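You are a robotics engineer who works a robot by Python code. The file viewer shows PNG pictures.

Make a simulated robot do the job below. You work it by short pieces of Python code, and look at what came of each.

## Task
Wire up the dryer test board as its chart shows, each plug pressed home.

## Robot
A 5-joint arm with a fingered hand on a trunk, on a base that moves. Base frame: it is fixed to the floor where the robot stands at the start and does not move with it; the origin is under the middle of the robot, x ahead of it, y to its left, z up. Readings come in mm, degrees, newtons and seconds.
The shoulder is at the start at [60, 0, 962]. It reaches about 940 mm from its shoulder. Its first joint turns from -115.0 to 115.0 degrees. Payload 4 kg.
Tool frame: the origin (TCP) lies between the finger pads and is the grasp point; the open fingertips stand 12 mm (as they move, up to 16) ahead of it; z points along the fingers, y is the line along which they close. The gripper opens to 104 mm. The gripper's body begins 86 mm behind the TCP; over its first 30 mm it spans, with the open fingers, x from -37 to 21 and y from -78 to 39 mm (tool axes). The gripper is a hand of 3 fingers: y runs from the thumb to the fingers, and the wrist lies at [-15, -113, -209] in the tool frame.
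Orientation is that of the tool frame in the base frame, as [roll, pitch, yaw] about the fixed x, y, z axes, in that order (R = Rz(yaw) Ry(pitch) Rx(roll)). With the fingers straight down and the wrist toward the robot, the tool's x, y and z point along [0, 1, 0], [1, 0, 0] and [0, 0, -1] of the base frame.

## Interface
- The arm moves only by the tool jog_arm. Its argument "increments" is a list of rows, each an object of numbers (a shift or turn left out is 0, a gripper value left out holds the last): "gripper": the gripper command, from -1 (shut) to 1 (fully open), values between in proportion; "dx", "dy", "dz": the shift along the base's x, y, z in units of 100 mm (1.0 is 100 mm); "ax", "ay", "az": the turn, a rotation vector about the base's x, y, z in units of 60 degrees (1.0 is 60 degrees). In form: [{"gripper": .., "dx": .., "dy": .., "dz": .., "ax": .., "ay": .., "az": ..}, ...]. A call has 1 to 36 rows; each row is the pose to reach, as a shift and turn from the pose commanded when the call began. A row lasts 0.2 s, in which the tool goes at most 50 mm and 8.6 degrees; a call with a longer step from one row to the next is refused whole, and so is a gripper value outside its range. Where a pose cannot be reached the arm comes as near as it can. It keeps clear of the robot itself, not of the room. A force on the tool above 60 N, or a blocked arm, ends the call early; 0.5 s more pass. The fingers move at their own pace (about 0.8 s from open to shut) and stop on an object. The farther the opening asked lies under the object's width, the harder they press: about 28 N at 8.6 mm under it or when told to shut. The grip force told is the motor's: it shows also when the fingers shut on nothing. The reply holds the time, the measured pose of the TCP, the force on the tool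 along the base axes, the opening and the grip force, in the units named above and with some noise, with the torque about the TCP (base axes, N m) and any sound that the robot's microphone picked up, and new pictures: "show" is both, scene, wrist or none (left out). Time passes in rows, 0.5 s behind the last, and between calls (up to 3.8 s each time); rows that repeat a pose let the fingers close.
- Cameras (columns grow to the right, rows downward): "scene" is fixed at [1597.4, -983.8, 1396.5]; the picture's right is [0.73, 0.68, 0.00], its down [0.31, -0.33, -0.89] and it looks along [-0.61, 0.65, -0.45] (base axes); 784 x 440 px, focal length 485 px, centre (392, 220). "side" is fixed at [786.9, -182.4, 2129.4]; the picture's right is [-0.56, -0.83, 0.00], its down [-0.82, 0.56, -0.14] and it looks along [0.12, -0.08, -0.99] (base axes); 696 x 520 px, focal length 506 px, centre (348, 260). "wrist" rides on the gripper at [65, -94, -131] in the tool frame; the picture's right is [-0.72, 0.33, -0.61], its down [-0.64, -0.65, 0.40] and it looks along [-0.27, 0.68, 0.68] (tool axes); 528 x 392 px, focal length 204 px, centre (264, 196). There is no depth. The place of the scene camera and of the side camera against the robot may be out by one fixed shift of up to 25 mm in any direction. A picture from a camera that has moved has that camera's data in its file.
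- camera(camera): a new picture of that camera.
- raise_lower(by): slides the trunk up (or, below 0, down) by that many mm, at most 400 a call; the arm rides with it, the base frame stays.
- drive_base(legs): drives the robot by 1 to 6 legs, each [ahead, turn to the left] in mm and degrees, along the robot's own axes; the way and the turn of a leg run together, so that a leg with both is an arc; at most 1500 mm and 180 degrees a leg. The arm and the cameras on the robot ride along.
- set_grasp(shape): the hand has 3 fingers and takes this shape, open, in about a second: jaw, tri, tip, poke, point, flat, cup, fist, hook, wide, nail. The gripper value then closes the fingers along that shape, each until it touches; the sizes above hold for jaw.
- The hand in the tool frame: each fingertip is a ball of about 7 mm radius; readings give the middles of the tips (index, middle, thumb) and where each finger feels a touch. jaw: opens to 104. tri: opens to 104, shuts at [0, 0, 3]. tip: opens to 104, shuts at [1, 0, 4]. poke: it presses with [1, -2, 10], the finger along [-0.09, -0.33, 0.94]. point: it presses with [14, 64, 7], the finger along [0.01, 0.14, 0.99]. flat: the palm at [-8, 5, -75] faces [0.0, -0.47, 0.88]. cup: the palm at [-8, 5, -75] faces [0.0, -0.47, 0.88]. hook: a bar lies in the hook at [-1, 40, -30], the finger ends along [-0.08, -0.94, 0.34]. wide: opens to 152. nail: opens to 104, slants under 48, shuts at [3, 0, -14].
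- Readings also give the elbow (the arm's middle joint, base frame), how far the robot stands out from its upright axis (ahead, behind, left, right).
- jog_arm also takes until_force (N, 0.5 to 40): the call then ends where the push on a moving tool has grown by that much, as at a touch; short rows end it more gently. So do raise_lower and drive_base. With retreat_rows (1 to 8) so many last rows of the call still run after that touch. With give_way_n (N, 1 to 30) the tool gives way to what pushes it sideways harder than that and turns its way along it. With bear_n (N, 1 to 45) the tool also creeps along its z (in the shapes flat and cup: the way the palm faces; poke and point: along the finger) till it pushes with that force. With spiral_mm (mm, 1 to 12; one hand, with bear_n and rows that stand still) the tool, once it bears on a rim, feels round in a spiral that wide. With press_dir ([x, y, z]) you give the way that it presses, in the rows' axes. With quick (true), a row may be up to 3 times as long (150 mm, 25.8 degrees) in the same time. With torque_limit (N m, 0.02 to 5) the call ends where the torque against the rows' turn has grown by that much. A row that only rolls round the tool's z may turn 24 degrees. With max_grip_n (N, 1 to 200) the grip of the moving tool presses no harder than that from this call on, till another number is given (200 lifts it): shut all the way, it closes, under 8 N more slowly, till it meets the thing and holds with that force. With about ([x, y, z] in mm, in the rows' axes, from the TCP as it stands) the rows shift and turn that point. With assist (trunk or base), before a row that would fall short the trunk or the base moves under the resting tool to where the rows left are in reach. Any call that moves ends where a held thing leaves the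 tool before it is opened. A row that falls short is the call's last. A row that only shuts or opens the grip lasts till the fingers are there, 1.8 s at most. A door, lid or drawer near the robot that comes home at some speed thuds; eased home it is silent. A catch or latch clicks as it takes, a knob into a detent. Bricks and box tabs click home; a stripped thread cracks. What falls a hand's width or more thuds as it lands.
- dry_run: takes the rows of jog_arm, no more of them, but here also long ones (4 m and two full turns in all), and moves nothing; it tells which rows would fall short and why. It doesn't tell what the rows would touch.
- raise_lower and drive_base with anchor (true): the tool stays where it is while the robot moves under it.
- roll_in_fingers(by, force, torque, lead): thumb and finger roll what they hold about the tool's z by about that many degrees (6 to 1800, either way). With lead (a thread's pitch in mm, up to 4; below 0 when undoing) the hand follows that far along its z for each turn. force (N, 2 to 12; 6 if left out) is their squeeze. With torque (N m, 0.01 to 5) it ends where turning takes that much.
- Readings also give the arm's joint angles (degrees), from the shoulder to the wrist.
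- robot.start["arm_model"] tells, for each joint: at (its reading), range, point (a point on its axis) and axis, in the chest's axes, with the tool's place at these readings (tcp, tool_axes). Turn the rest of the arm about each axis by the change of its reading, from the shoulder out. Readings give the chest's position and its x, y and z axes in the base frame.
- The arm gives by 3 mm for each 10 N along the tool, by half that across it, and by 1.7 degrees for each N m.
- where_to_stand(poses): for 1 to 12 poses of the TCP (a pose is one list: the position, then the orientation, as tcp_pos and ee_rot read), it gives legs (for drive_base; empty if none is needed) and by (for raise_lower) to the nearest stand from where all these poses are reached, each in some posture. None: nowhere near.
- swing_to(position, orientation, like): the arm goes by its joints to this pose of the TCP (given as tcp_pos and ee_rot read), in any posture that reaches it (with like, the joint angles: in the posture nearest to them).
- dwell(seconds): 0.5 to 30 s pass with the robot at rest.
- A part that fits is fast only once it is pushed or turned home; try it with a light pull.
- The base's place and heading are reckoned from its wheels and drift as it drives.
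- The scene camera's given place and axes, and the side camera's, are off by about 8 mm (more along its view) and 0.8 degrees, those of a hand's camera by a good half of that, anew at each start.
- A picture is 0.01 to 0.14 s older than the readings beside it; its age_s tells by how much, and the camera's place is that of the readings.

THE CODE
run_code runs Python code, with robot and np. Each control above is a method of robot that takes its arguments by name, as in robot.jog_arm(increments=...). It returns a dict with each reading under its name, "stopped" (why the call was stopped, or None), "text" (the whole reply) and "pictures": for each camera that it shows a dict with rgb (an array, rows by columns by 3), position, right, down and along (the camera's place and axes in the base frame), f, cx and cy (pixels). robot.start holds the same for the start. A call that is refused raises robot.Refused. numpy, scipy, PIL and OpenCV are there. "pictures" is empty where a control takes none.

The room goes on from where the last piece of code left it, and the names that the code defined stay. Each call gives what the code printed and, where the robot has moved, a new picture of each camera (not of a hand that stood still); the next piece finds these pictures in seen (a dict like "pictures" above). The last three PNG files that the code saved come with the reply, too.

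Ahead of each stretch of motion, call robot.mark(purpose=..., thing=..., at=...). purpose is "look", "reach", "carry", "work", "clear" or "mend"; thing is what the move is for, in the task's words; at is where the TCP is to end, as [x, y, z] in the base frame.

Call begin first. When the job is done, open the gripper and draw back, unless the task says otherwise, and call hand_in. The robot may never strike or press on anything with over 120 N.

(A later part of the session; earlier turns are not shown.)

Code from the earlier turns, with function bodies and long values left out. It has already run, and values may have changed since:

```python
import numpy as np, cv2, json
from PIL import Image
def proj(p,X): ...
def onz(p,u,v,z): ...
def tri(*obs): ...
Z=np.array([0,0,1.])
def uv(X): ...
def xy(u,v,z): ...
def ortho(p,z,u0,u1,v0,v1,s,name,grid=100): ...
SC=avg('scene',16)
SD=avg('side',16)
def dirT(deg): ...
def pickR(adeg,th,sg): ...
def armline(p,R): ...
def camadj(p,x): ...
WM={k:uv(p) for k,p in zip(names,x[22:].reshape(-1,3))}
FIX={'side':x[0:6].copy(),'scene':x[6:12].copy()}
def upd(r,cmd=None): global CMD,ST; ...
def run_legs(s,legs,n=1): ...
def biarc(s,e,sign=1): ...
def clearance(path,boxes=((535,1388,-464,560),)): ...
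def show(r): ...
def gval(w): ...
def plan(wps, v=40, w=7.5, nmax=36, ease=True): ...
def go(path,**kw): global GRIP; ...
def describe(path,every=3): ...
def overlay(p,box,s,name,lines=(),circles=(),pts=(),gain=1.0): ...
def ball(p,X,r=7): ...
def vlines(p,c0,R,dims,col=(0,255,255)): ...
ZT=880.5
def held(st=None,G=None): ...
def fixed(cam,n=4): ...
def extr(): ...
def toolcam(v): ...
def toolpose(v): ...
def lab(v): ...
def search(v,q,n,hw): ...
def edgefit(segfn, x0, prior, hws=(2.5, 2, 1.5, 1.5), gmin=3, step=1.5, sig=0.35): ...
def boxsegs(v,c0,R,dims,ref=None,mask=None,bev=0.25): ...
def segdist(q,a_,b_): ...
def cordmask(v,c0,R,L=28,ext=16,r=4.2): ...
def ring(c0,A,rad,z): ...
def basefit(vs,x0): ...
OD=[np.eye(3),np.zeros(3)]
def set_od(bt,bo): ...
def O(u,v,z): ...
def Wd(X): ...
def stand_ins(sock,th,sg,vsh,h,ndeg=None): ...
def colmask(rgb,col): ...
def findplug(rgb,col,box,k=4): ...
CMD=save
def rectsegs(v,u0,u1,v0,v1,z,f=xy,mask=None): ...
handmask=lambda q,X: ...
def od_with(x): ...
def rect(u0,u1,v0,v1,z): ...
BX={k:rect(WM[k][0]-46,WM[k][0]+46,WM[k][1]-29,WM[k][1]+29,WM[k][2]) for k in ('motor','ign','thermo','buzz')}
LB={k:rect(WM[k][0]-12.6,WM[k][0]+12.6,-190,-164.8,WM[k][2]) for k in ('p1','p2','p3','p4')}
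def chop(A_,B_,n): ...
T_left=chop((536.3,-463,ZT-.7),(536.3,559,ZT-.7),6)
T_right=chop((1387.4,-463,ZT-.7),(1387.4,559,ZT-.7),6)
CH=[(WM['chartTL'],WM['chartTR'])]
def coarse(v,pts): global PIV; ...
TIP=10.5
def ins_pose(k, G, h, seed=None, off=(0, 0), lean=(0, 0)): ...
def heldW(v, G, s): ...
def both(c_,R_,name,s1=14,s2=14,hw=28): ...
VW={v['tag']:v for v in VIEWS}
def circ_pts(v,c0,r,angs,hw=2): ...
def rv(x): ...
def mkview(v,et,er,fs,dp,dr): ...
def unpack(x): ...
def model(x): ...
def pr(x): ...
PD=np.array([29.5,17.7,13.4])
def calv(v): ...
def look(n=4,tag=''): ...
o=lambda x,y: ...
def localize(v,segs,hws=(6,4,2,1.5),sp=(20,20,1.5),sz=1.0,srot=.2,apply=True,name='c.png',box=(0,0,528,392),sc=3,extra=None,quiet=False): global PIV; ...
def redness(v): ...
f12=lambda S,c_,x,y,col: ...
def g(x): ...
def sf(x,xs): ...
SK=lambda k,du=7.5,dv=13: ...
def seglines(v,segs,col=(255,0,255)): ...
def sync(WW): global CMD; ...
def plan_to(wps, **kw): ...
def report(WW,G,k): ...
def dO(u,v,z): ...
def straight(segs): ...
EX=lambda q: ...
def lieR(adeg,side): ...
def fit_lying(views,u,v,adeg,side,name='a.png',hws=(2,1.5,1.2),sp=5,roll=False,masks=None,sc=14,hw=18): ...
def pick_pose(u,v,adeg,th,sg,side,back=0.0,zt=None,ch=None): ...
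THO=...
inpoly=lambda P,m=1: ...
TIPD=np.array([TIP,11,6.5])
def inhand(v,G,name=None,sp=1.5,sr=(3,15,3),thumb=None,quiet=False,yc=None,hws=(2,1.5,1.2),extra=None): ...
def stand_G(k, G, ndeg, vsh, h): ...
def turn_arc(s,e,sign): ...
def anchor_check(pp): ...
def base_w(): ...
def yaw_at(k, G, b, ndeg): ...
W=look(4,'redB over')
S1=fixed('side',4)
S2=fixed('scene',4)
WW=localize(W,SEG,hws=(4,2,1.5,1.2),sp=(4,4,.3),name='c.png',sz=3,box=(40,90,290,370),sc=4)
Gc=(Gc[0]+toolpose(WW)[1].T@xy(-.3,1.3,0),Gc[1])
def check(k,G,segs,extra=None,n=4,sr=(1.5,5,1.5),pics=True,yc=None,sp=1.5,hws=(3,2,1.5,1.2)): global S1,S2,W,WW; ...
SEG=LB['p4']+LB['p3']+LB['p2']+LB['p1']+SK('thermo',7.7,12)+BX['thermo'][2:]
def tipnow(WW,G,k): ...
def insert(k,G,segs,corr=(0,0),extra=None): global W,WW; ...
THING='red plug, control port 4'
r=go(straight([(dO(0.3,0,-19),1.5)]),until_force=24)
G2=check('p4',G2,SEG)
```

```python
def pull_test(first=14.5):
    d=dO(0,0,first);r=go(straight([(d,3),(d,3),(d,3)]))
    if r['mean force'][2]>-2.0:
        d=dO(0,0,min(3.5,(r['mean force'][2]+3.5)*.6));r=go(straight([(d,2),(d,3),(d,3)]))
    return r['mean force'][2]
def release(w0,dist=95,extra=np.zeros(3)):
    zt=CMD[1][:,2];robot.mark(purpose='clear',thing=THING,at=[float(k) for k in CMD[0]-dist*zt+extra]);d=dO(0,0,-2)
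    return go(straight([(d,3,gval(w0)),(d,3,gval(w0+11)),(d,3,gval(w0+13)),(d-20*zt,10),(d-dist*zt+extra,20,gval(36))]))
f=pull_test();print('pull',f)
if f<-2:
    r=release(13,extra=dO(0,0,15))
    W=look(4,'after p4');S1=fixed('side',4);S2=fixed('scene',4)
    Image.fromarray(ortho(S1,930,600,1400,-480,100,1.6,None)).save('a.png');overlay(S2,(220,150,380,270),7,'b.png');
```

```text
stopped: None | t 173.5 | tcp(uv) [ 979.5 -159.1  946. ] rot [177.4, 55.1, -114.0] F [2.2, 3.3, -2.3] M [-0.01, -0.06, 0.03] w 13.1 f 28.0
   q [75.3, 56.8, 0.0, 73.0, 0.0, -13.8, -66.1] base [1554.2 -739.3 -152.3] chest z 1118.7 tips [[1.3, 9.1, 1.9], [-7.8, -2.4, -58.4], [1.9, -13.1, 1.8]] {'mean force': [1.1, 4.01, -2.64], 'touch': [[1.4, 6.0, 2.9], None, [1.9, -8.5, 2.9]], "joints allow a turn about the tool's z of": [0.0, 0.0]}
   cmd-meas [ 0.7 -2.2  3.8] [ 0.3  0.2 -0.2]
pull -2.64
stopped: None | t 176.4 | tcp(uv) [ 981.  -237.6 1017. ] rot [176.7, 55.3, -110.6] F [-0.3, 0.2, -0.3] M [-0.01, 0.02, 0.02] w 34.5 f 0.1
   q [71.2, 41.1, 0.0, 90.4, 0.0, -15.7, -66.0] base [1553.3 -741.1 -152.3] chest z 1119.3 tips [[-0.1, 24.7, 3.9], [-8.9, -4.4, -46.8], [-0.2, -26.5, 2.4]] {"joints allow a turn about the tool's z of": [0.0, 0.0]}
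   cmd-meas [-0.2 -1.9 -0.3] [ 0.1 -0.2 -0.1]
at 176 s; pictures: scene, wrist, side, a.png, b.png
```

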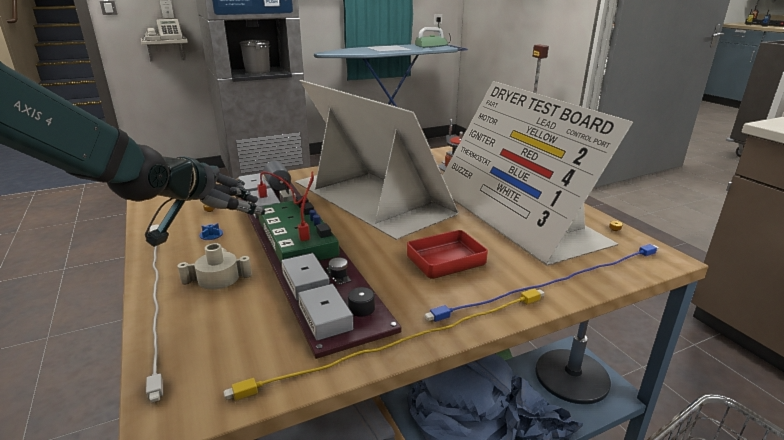

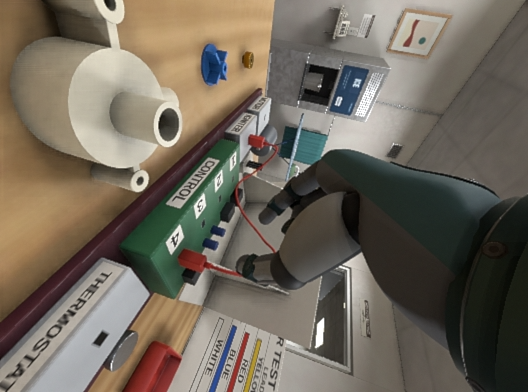

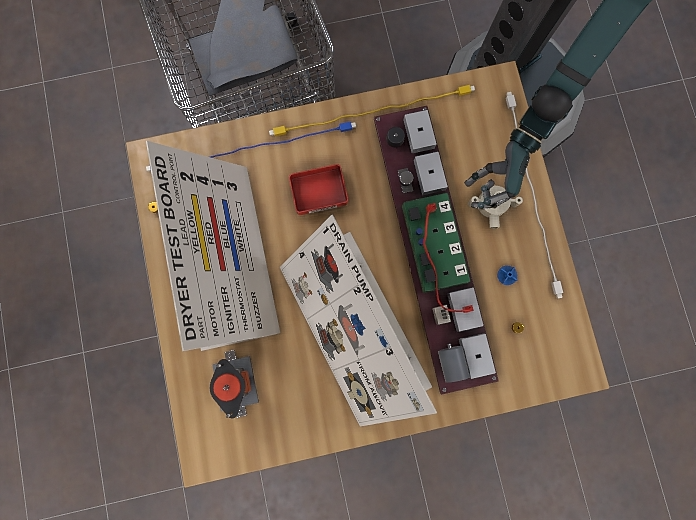

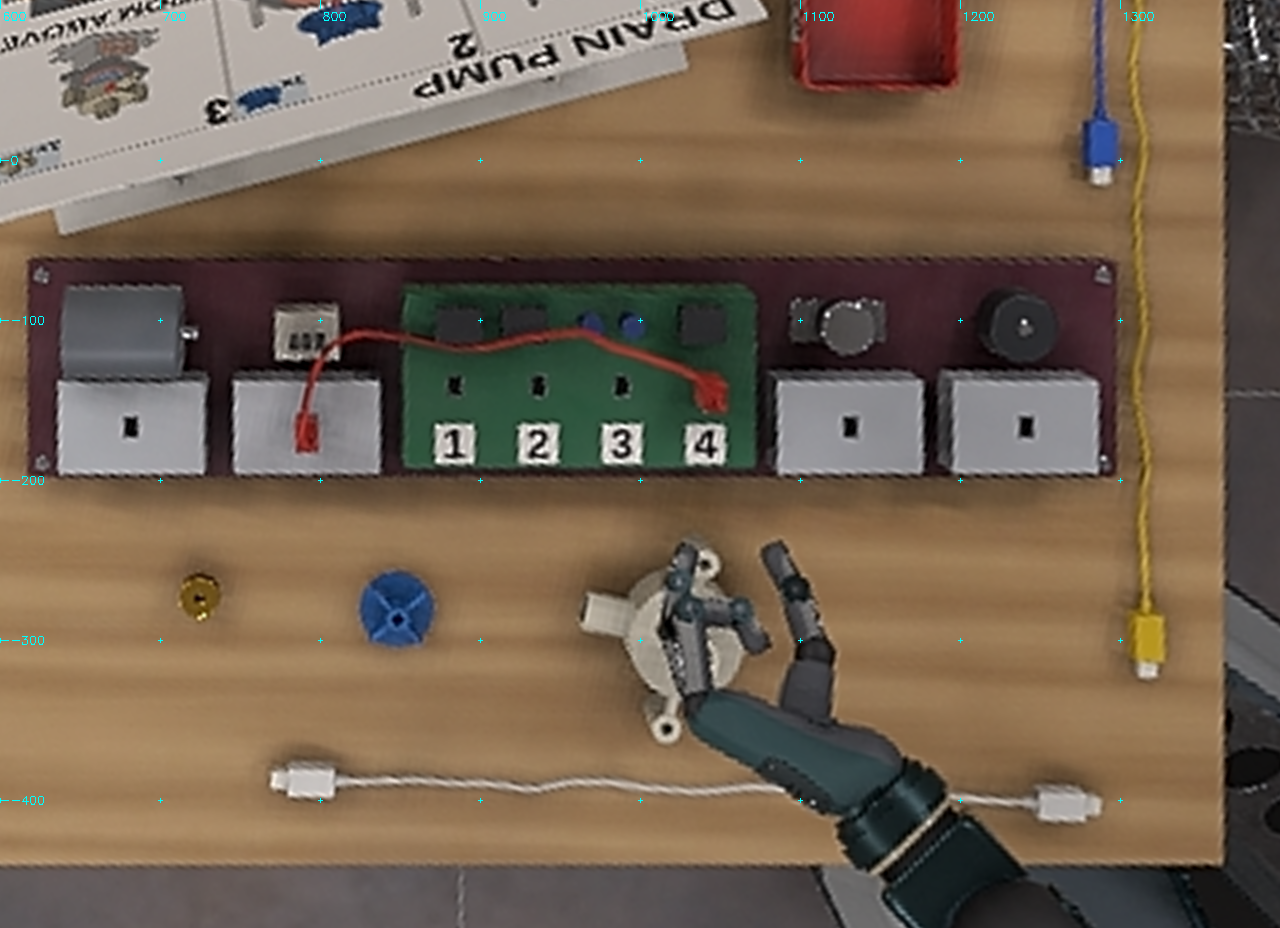

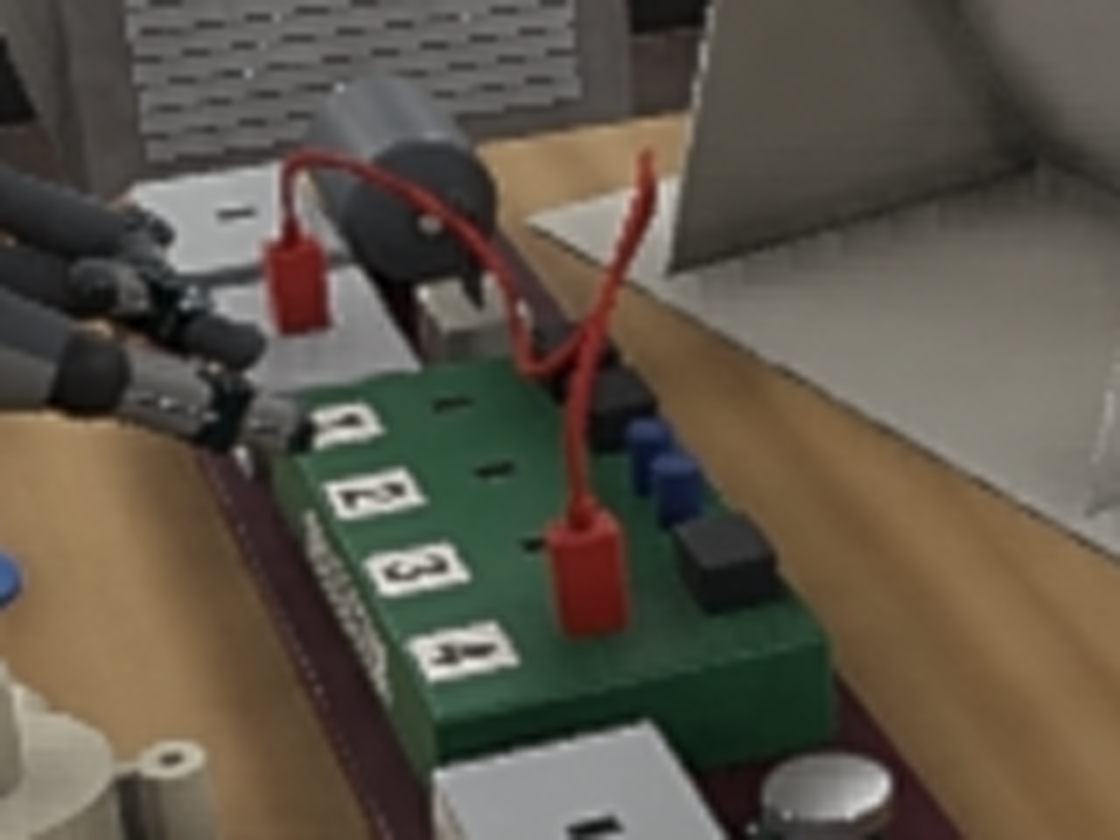

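```python
SDa=camadj(SD,FIX['side']);SCa=camadj(SC,FIX['scene'])
xB,c_,R_=fit_lying([S1,S2],1331,173,90,False,hws=(3,2,1.5),name='a.png')
xA,_,_=fit_lying([S1,S2],1333,-311.5,271,False,name=None)
xbA,_,_=fit_lying([S1,S2],1304,5,270,False,hws=(3,2,1.5),name=None)
xwA,_,_=fit_lying([S1,S2],1276.5,-420.3,-2,False,name=None);xwB,_,_=fit_lying([S1,S2],792,-406,180,False,name=None)
print('blue cord',[uv(onz(S1,*q,ZT+2))[:2] for q in [(285,141.6),(275,143),(262,144.5)]])
i1=overlay(S1,(130,0,360,140),5,None,gain=1.3);i2=overlay(S2,(660,380,784,440),5,None,gain=1.3)
Image.fromarray(np.vstack([i1,np.pad(i2,((0,0),(0,i1.shape[1]-i2.shape[1]),(0,0)))])).save('b.png')
ortho(VW['red driven'],750,1400,3200,-1500,700,.45,'c.png',200);
```

```text
lying [1329.2  172.6   92.     1.4    0.7   -0.2] sd [0.2 0.2 0.8 0.2 0.5 0.4] rms 0.27 102
lying [1333.9 -312.2  270.4    1.    -0.6   -0.2] sd [0.1 0.1 0.6 0.1 0.4 0.4] rms 0.25 156
lying [1304.     6.2  268.9    1.3    0.2    0.7] sd [0.1 0.2 0.8 0.1 0.4 0.4] rms 0.28 122
lying [1277.6 -419.9    0.1    0.5    0.3    0.6] sd [0.3 0.1 0.4 0.3 0.4 0.4] rms 0.31 137
lying [ 793.6 -404.3  180.1    1.8    0.1    0.1] sd [0.4 0.2 0.9 0.3 0.5 0.5] rms 0.27 84
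blue cord [array([1302.1,  165.1]), array([1304. ,  190.6]), array([1307.3,  223.5])]
at 176 s; pictures: a.png, b.png, c.png
```

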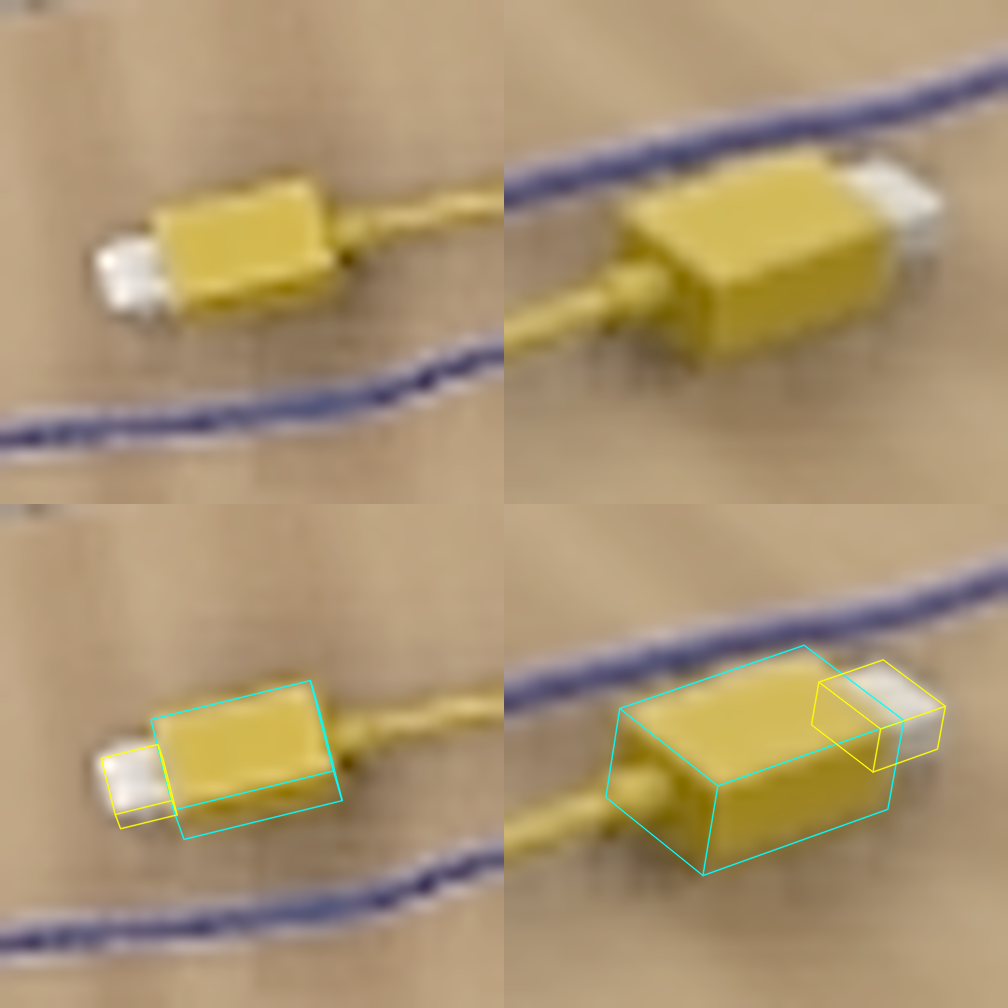

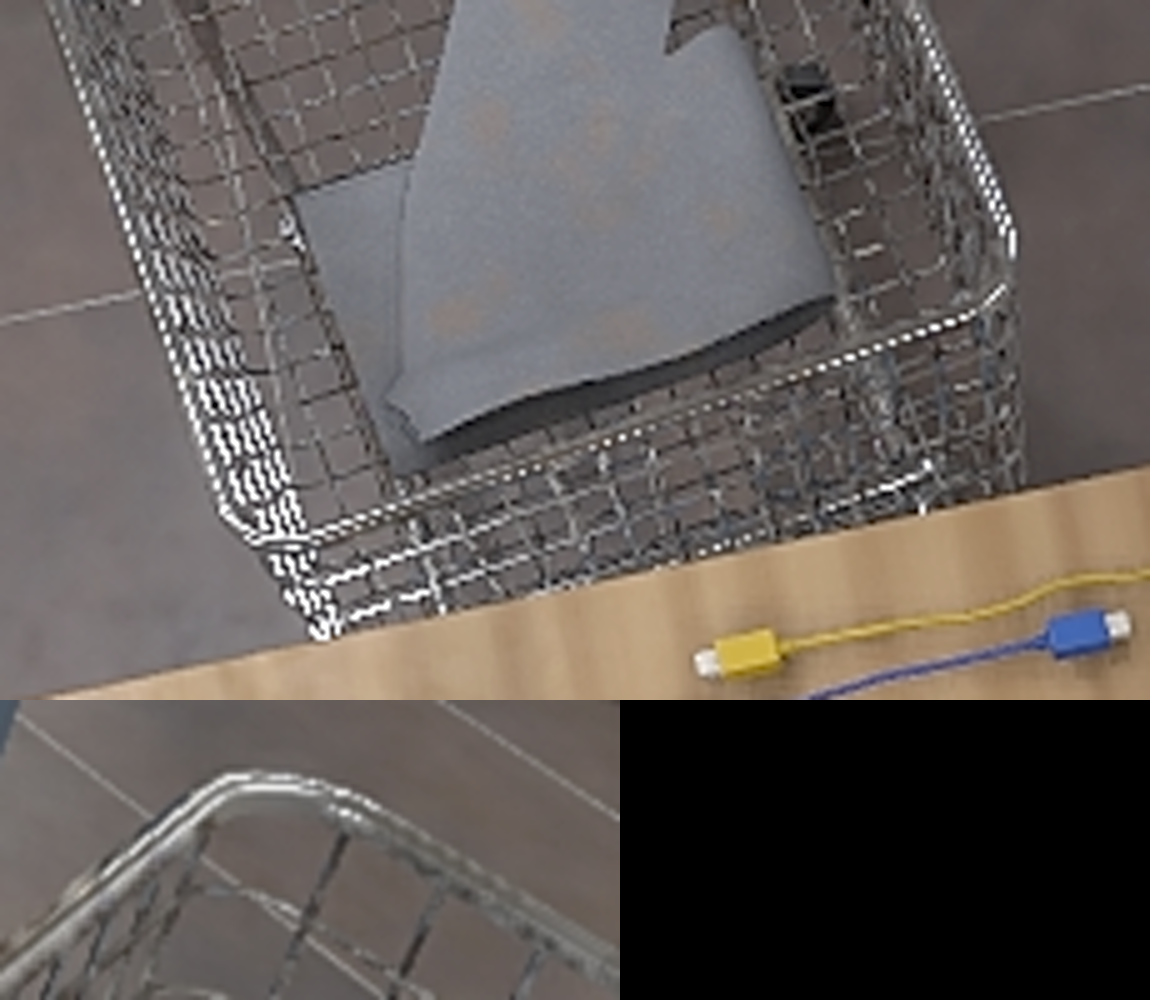

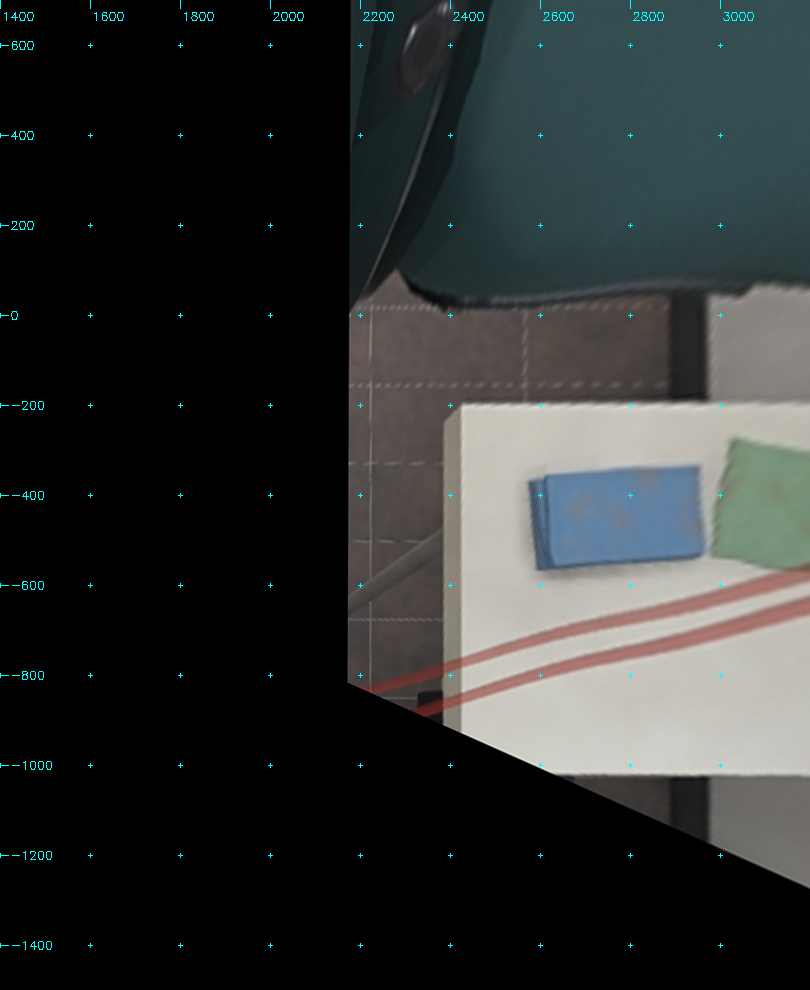

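```python
X,e=tri((S1,179,108),(S2,713,395));print(uv(X),e);zc=X[2]
print([uv(onz(S1,130+x/5,y/5,zc))[:2] for x,y in [(975,310),(1012,270),(1012,225),(915,0)]])
OBST=((535,1388,-464,560),(1580,2350,-70,600),(2350,4000,-1050,-200))
def stand_pick(u,v,adeg,th,sg,D,h,rev=False):
    R=pickR(adeg,th,sg);w,d,el=armline(xy(u,v,892),R);d=-d if rev else d;sh=w-D*d;return np.array([*uv(sh-60*dirT(h))[:2],h])
WW=localize(W,LB['p4']+LB['p3']+LB['p2']+SK('thermo',7.7,12)+BX['thermo'][2:]+T_left[:1],hws=(4,2,1.5),sp=(3,3,.3),name=None,sz=3);b0=base_w();print(b0)
for D in (560,600,630):
    for h in (150,170,190):
        e=stand_pick(1329.2,172.6,92,52,1,D,h);legs=biarc(b0,e,-1);pp=run_legs(b0,legs,10);print(D,h,e,np.round(legs).tolist(),[round(clearance(pp,(o,))) for o in OBST])
```

```text
[1528.2  446.1  724.1] [5.1, 5.1]
[array([1579.7,    8.2]), array([1599.5,  -18.4]), array([1627.3,  -24.5]), array([1780.8,    1.2])]
localize [-2.27, 1.56, -0.46, 1.27, 0.25, 0.25, 0.2] sd [0.15, 0.3, 0.18, 0.18] rms 0.22 168
[1582.6 -755.5  204.8]
560 150 [1900.8 -400.   150. ] [[-282.0, 72.0], [-282.0, -127.0]] [-4, -23, 159]
560 170 [1908.  -380.4  170. ] [[-275.0, 65.0], [-275.0, -100.0]] [4, -28, 152]
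560 190 [1908.  -359.5  190. ] [[-272.0, 59.0], [-272.0, -74.0]] [20, -49, 152]
600 150 [1929.5 -427.9  150. ] [[-275.0, 63.0], [-275.0, -118.0]] [17, 5, 131]
600 170 [1936.6 -408.3  170. ] [[-270.0, 56.0], [-270.0, -91.0]] [25, 0, 123]
600 190 [1936.6 -387.5  190. ] [[-267.0, 50.0], [-267.0, -65.0]] [25, -21, 123]
630 150 [1951.  -448.8  150. ] [[-272.0, 56.0], [-272.0, -110.0]] [25, 24, 109]
630 170 [1958.1 -429.2  170. ] [[-267.0, 49.0], [-267.0, -84.0]] [25, 21, 102]
630 190 [1958.1 -408.4  190. ] [[-265.0, 43.0], [-265.0, -58.0]] [25, 0, 102]
at 176 s; pictures: none, as the robot has not moved
```

```python
OBST=((535,1388,-464,560),(1560,1750,-35,600),(1750,2350,-15,600),(2350,4000,-1050,-200))
e=stand_pick(1329.2,172.6,91.5,52,1,610,198);legs=biarc(b0,e,-1);pp=run_legs(b0,legs,10);print(e,legs,[round(clearance(pp,(o,))) for o in OBST])
robot.mark(purpose='reach',thing='yellow lead',at=[float(k) for k in O(1329,172,892)])
r=upd(robot.raise_lower(by=112));show(r)
r=upd(robot.drive_base(legs=legs));show(r);print(base_w(),Wd(r['tcp_pos']))
W=look(3,'yellow stand')
def ovw(v,segs,name='a.png',sc=3): overlay(v,(0,0,528,392),sc,name,[(proj(v,O(*A_)),proj(v,O(*B_)),(0,255,255)) for A_,B_ in segs if min((O(*K)-v['position'])@v['along'] for K in (A_,B_))>25])
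ovw(W,T_right+BX['buzz']+BX['thermo']+CH+T_left)
```

```text
[1936.7 -391.1  198. ] [[-262.05805658001805, 45.4682845392758], [-262.05805658001805, -52.24021389404112]] [25, 66, 35, 123]
stopped: None | t 178.3 | tcp(uv) [ 982.1 -239.2 1126.6] rot [176.9, 55.4, -110.6] F [0.6, 0.4, -0.7] M [-0.01, -0.02, -0.01] w 34.6 f 0.0
   q [71.3, 41.0, 0.0, 90.3, 0.0, -15.5, -66.0] base [1554.1 -740.5 -152.3] chest z 1230.4 tips [[-0.1, 24.7, 3.9], [-8.9, -4.4, -46.8], [-0.2, -26.5, 2.4]] {}
stopped: None | t 183.2 | tcp(uv) [1384.8  211.9 1127. ] rot [177.0, 55.4, -117.4] F [0.2, -1.0, 0.6] M [0.0, 0.02, -0.02] w 34.7 f 0.1
   q [71.2, 40.9, 0.0, 90.5, 0.0, -15.6, -66.1] base [1891.8 -354.5 -159.3] chest z 1228.8 tips [[-0.1, 24.7, 3.9], [-8.9, -4.4, -46.8], [-0.2, -26.5, 2.4]] {}
[1940.4 -386.7  197.8] [1463.   204.8 1127.9]
at 183 s; pictures: scene, wrist, side, a.png
```

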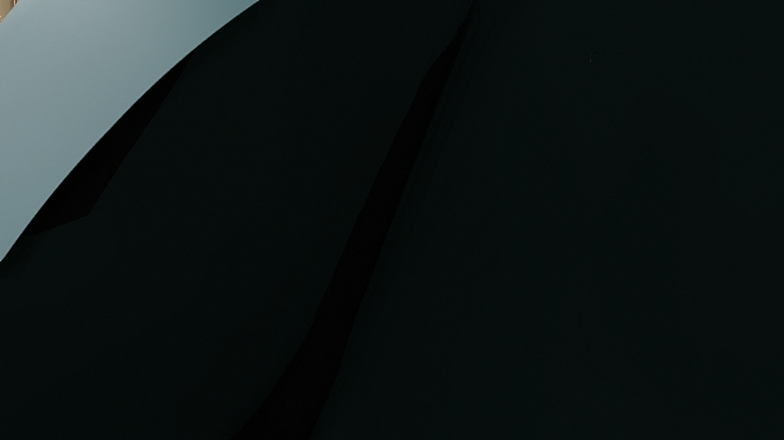

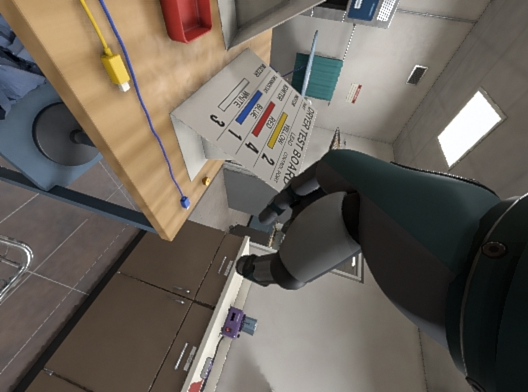

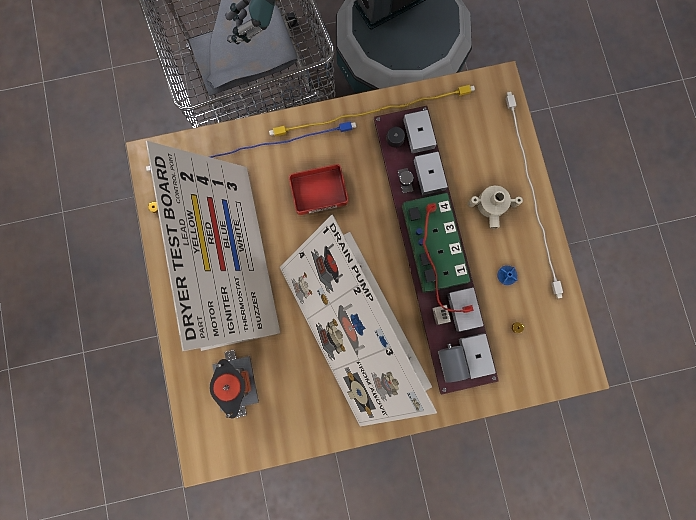

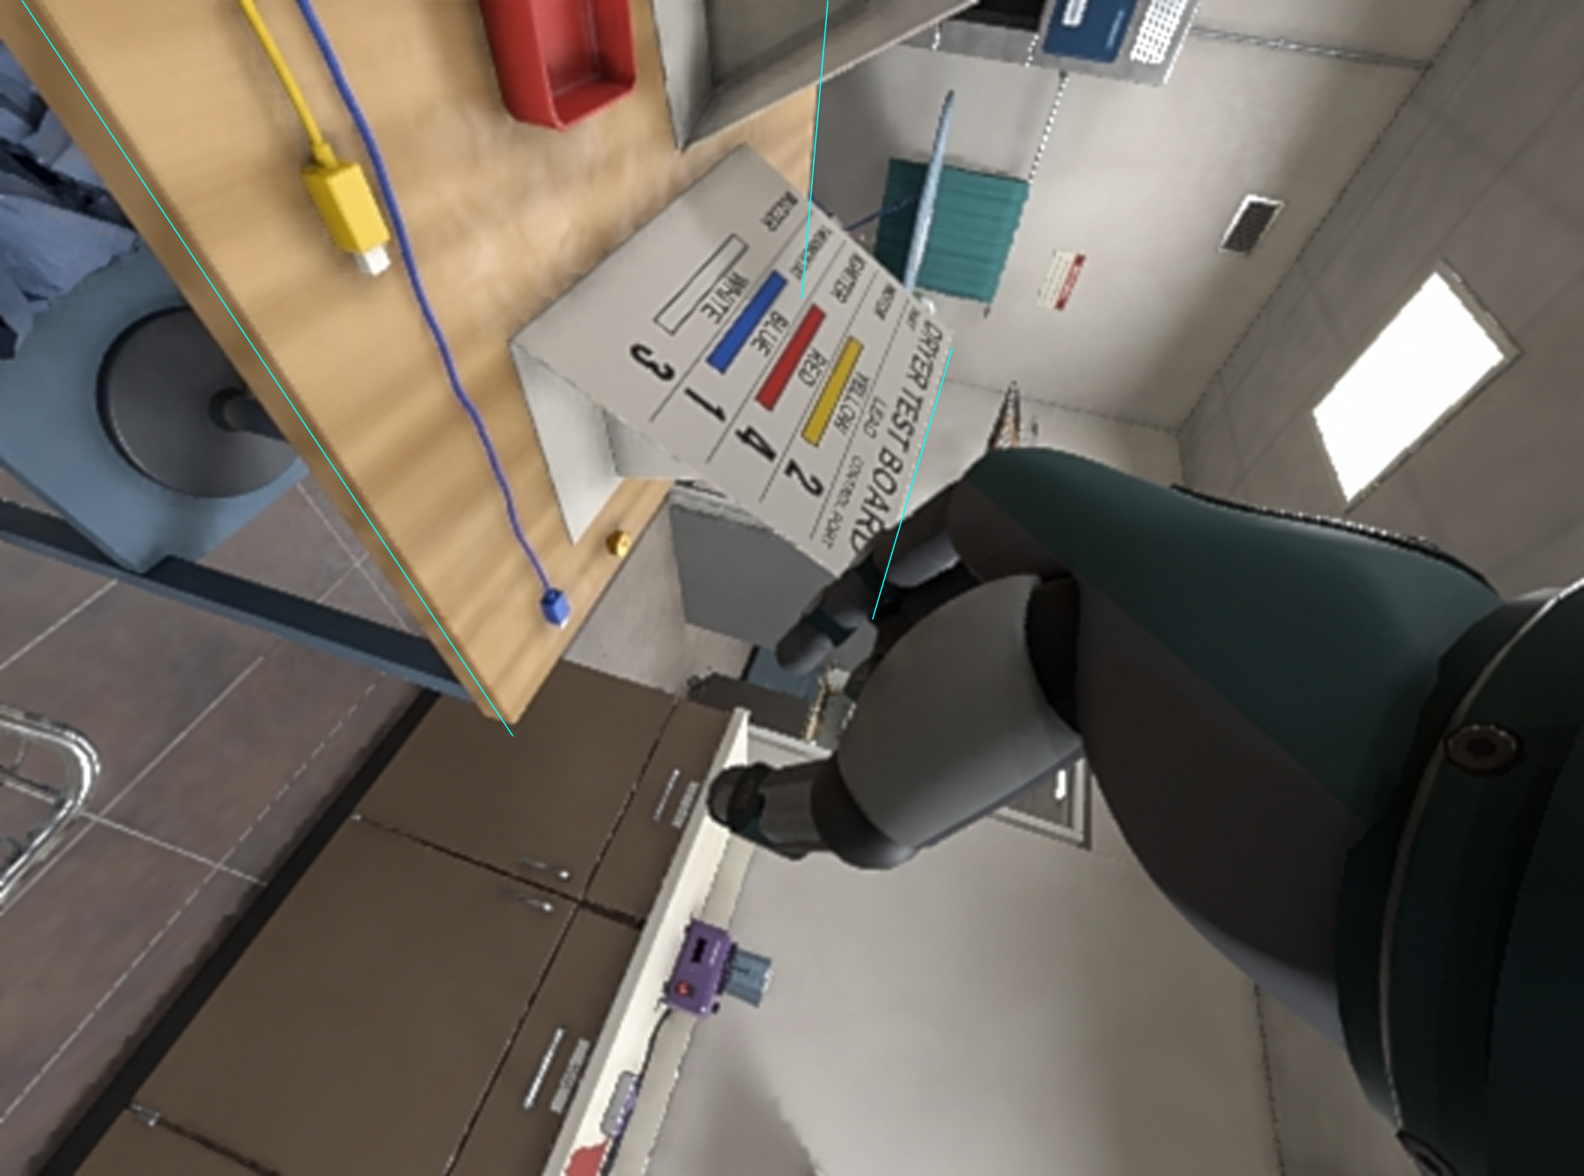

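```python
T_far=chop((1387,559.3,ZT-.7),(536,559.3,ZT-.7),6)
coarse(W,[(WM['c0'],(518/3,721/3)),((1329.2,172.6,887.2),(347/3,208/3)),(WM['chartTL'],(950/3,330/3))])
WW=localize(W,T_right[3:]+T_far[:1]+[((536.3,170,ZT),(536.3,300,ZT))]+CH,hws=(3,2,1.5),sp=(5,5,.5),name=None,sz=1.5);print(base_w())
x,c_,R_=fit_lying([WW],1329.2,172.6,92,False,hws=(3,2,1.5),name=None);PL=x.copy();sync(WW)
for th in (48,50,52,54): print(th,pick_pose(*PL[:3],th,1,False)[3])
p,pi,ro,e=pick_pose(*PL[:3],52,1,False)
path=plan([(O(1350,172,1010),pi,ro,gval(30)),(p+32*Z,pi,ro,gval(27))],v=36,w=6);describe(path)
r=go(path)
W=look(4,'yellow pre');WW=localize(W,T_right[3:]+T_far[:1]+CH,hws=(4,2,1.5),sp=(3,3,.3),name='c.png',sz=1.5,sc=2)
x,c_,R_=fit_lying([WW],*PL[:3],False,hws=(3,2,1.5),masks=[inpoly(THO)])
```

```text
coarse [-5.  -9.3  0.7] 3.4124151648715526
localize [-0.91, 1.42, -0.48, 0.06, 0.12, 0.31, 0.08] sd [0.34, 2.06, 0.2, 0.98] rms 0.13 143
[1944.5 -381.1  197.6]
lying [1328.4  169.8   91.     0.3    1.5   -0.3] sd [0.4 0.2 0.5 0.4 0.4 0.4] rms 0.16 127
48 [ 0. -0. -0.]
50 [-0.3  0.3  0.6]
52 [-0.6  0.5  1.3]
54 [-0.8  0.7  1.9]
9 rows; all in range: True
[1370.2  205.7 1120.3] wrist [1480.3   38.  1249.3] cam [1458.2   57.  1139.4] q [ 70.   42.   89.5 -15.4 -65.5] g -0.32
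[1297.6  176.7 1059.3] wrist [1418.9   25.4 1198.1] cam [1397.4   37.2 1087.1] q [ 64.5  52.   80.2 -13.4 -64.2] g -0.38
[1255.3  160.9  971.5] wrist [1383.    17.2 1112.6] cam [1361.6   26.7 1001.4] q [ 61.6  65.   70.3 -15.8 -63.9] g -0.45
[1246.5  159.4  922.5] wrist [1375.5   16.8 1063.7] cam [1354.    26.1  952.4] q [ 61.1  72.3  64.5 -17.3 -63.9] g -0.48
stopped: None | t 185.4 | tcp(uv) [1247.1  160.9  920.4] rot [179.6, 51.1, -106.2] F [0.5, -1.0, 0.5] M [0.02, 0.0, -0.02] w 28.3 f 0.0
   q [61.3, 72.5, 0.0, 64.0, 0.0, -16.6, -64.0] base [1892.  -354.3 -159.3] chest z 1228.8 tips [[-0.4, 18.6, 4.1], [-8.9, -4.4, -46.8], [-0.2, -20.0, 1.8]] {"joints allow a turn about the tool's z of": [0.0, 0.0]}
   cmd-meas [-0.6 -1.5  2.1] [0.3 0.3 0.1]
localize [0.47, 0.82, -0.11, -1.58, -0.12, 0.16, 0.05] sd [0.56, 0.73, 0.18, 0.95] rms 0.21 116
lying [1328.4  168.3   91.8   -0.5   -1.5   -0.9] sd [0.4 0.6 0.4 0.3 0.3 0.3] rms 0.27 136
at 185 s; pictures: scene, wrist, side, c.png, a.png
```

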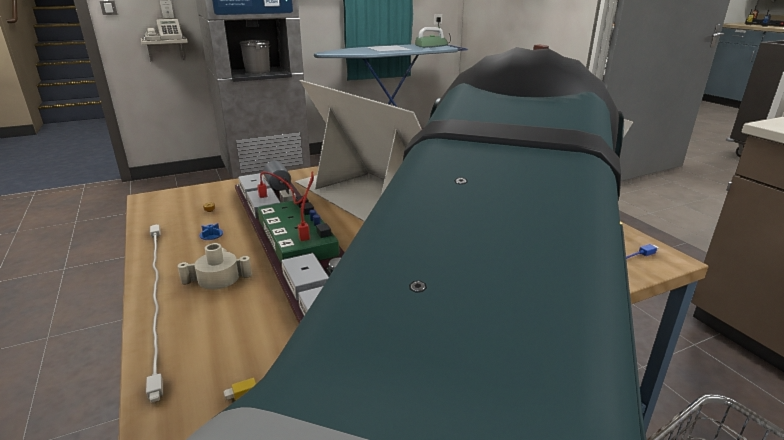

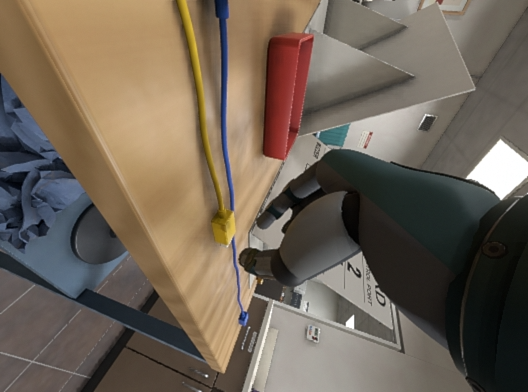

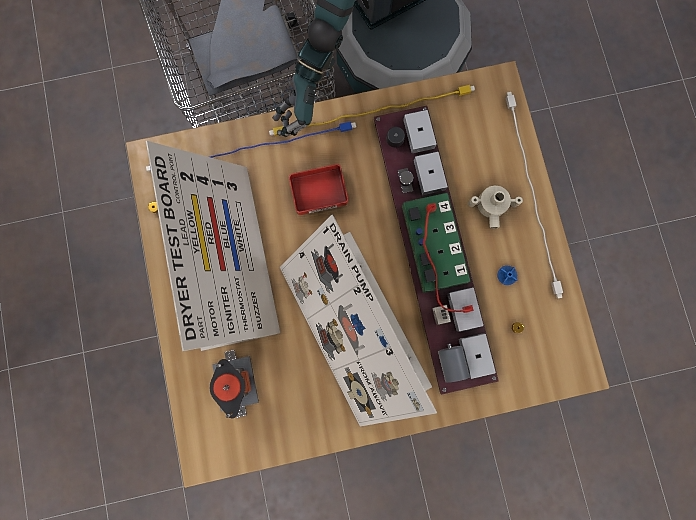

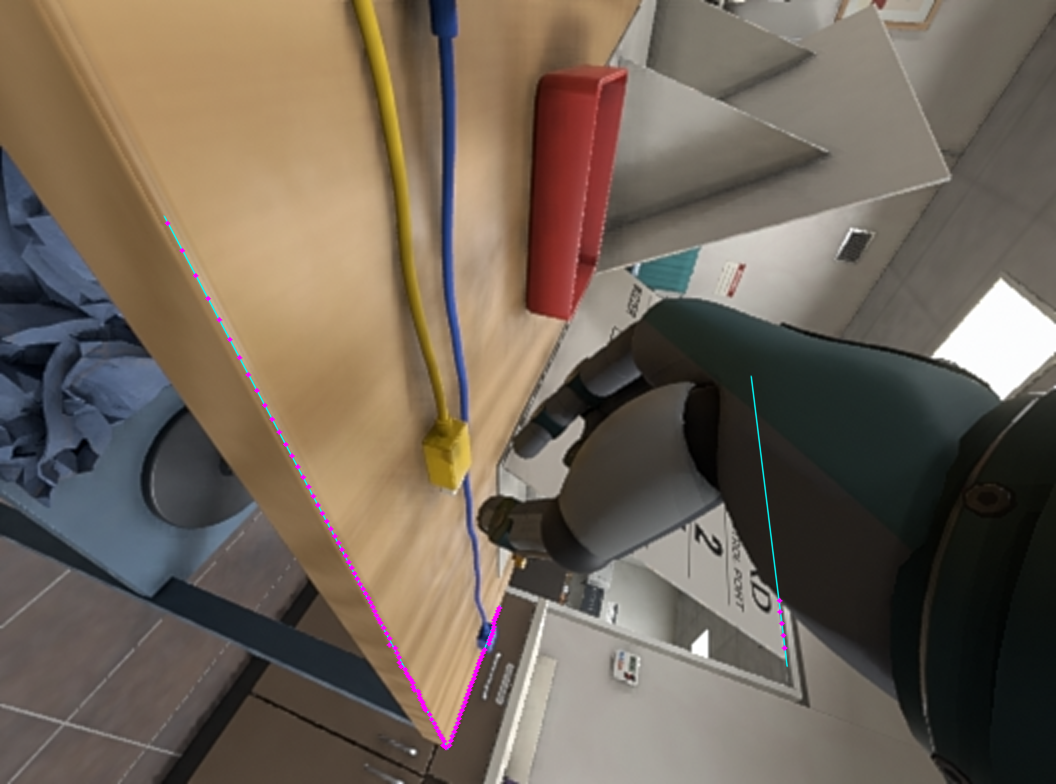

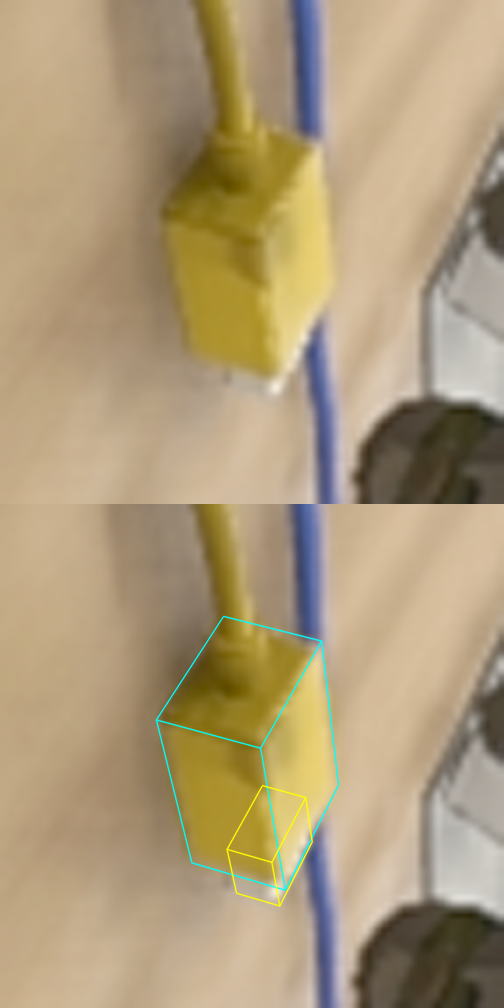

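```python
S1=fixed('side',6);pw,Rw=toolpose(WW)
def tips_on(S,WW,name='a.png',box=None,s=16,extra=()):
    pw,Rw=toolpose(WW);q=proj(S,pw).round();box=box or (*(q-28),*(q+28))
    c=[(*ball(S,pw+Rw@np.array(WW['st']['fingertips'][i])),(0,255,0)) for i in (0,2)]
    Image.fromarray(np.hstack([overlay(S,box,s//1,None,gain=1.5)[:,:],overlay(S,box,s,None,extra,c,gain=1.5)])).save(name)
tips_on(S1,WW,s=13,extra=vlines(S1,c_,R_,PD));print(uv(pw))
```

```text
[1328.5  167.4  920.5]
at 185 s; pictures: a.png
```

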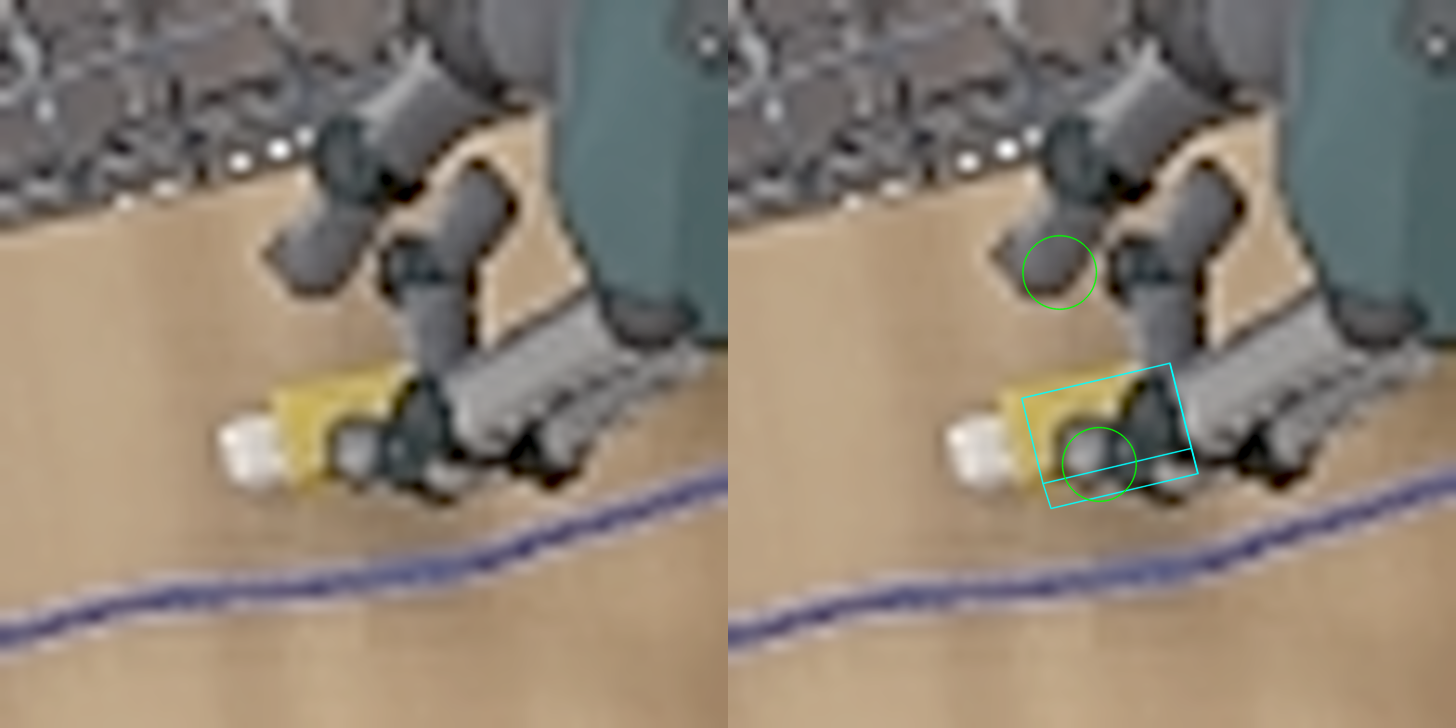

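```python
def descend_close(PL,th,sg,side,w,zt=None,back=.5):
    sync(WW);p,pi,ro,e=pick_pose(*PL[:3],th,sg,side,zt=zt or ZT+8.3,back=back);print('to',Wd(p),'from',Wd(CMD[0]),e)
    p0=CMD[0];path=plan_to([(p+max(10,(p0[2]-p[2])*.55)*Z,pi,ro),(p+5*Z,pi,ro)],v=6,w=2)
    a_,R,g_,q=path[-1];path+=[(a_-k*Z,R,g_,q) for k in (1.7,3.4,5)]
    r=go(path,until_force=2.5);d=dO(0,0,.5 if r['stopped'] or r['wrist_force'][2]>1.2 else 0)
    return go(straight([(d,5,gval(w+6)),(d,5,gval(w-2)),(d,5,-1),(d,5,-1),(d,5,-1)]))
PL=np.array([1327.8,170.0,91.7])
r=descend_close(PL,52,1,False,17.7)
W=look(4,'yellow closed');pw,Rw=toolpose(W);G0=(Rw.T@(O(*PL[:2],ZT+PD[2]/2)-pw),Rw.T@OD[0]@lieR(PL[2],False));print(G0[0])
Gc,im=inhand(W,G0,hws=(3,2,1.5),sp=2,sr=(2,3,2));Gc,im=inhand(W,Gc,'a.png',sr=(2,3,2))
```

```text
to [1327.9  167.2  891.1] from [1328.5  167.4  920.5] [-0.4  0.3  0.9]
stopped: None | t 187.5 | tcp(uv) [1247.   161.2  891.2] rot [179.3, 51.9, -106.2] F [-0.3, 0.2, -0.6] M [0.01, 0.04, -0.03] w 28.6 f 0.1
   q [61.2, 76.9, 0.0, 60.8, 0.0, -18.5, -64.4] base [1891.9 -354.2 -159.3] chest z 1228.8 tips [[-0.6, 21.1, 4.1], [-8.9, -4.4, -46.8], [-0.3, -21.6, 3.1]] {"joints allow a turn about the tool's z of": [0.0, 0.0]}
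   cmd-meas [-0.6 -1.4 -1. ] [-0.3 -0.1 -0. ]
stopped: None | t 189.4 | tcp(uv) [1246.8  161.3  891.6] rot [179.3, 51.9, -106.2] F [0.1, -1.2, -0.8] M [0.01, 0.0, -0.02] w 16.6 f 28.0
   q [61.2, 76.9, 0.0, 60.8, 0.0, -18.5, -64.4] base [1891.9 -354.2 -159.3] chest z 1228.8 tips [[1.1, 12.7, 2.7], [-7.8, -4.7, -56.9], [0.1, -12.4, 1.9]] {'mean force': [0.03, -0.19, 0.3], 'touch': [[0.7, 8.7, 2.9], None, [-0.2, -8.8, 1.7]], "joints allow a turn about the tool's z of": [0.0, 0.0]}
   cmd-meas [-0.4 -1.4 -1.4] [-0.3 -0.1 -0. ]
[3.  0.8 4.9]
in hand: centre [3.3 0.2 4.5] tilt 51.7 axis y 1.4 spin -0.2 change [ 0.3 -0.7 -0.4 -2.1 -0.2 -0.9] sd [0.3 0.4 0.5 1.  0.6 0.8] rms 0.22 70
in hand: centre [3.4 0.2 4.4] tilt 52.0 axis y 2.2 spin -0.3 change [ 0.1  0.1 -0.1 -0.6  0.4 -0.3] sd [0.3 0.4 0.5 1.  0.6 0.8] rms 0.22 71
at 189 s; pictures: scene, wrist, side, a.png
```

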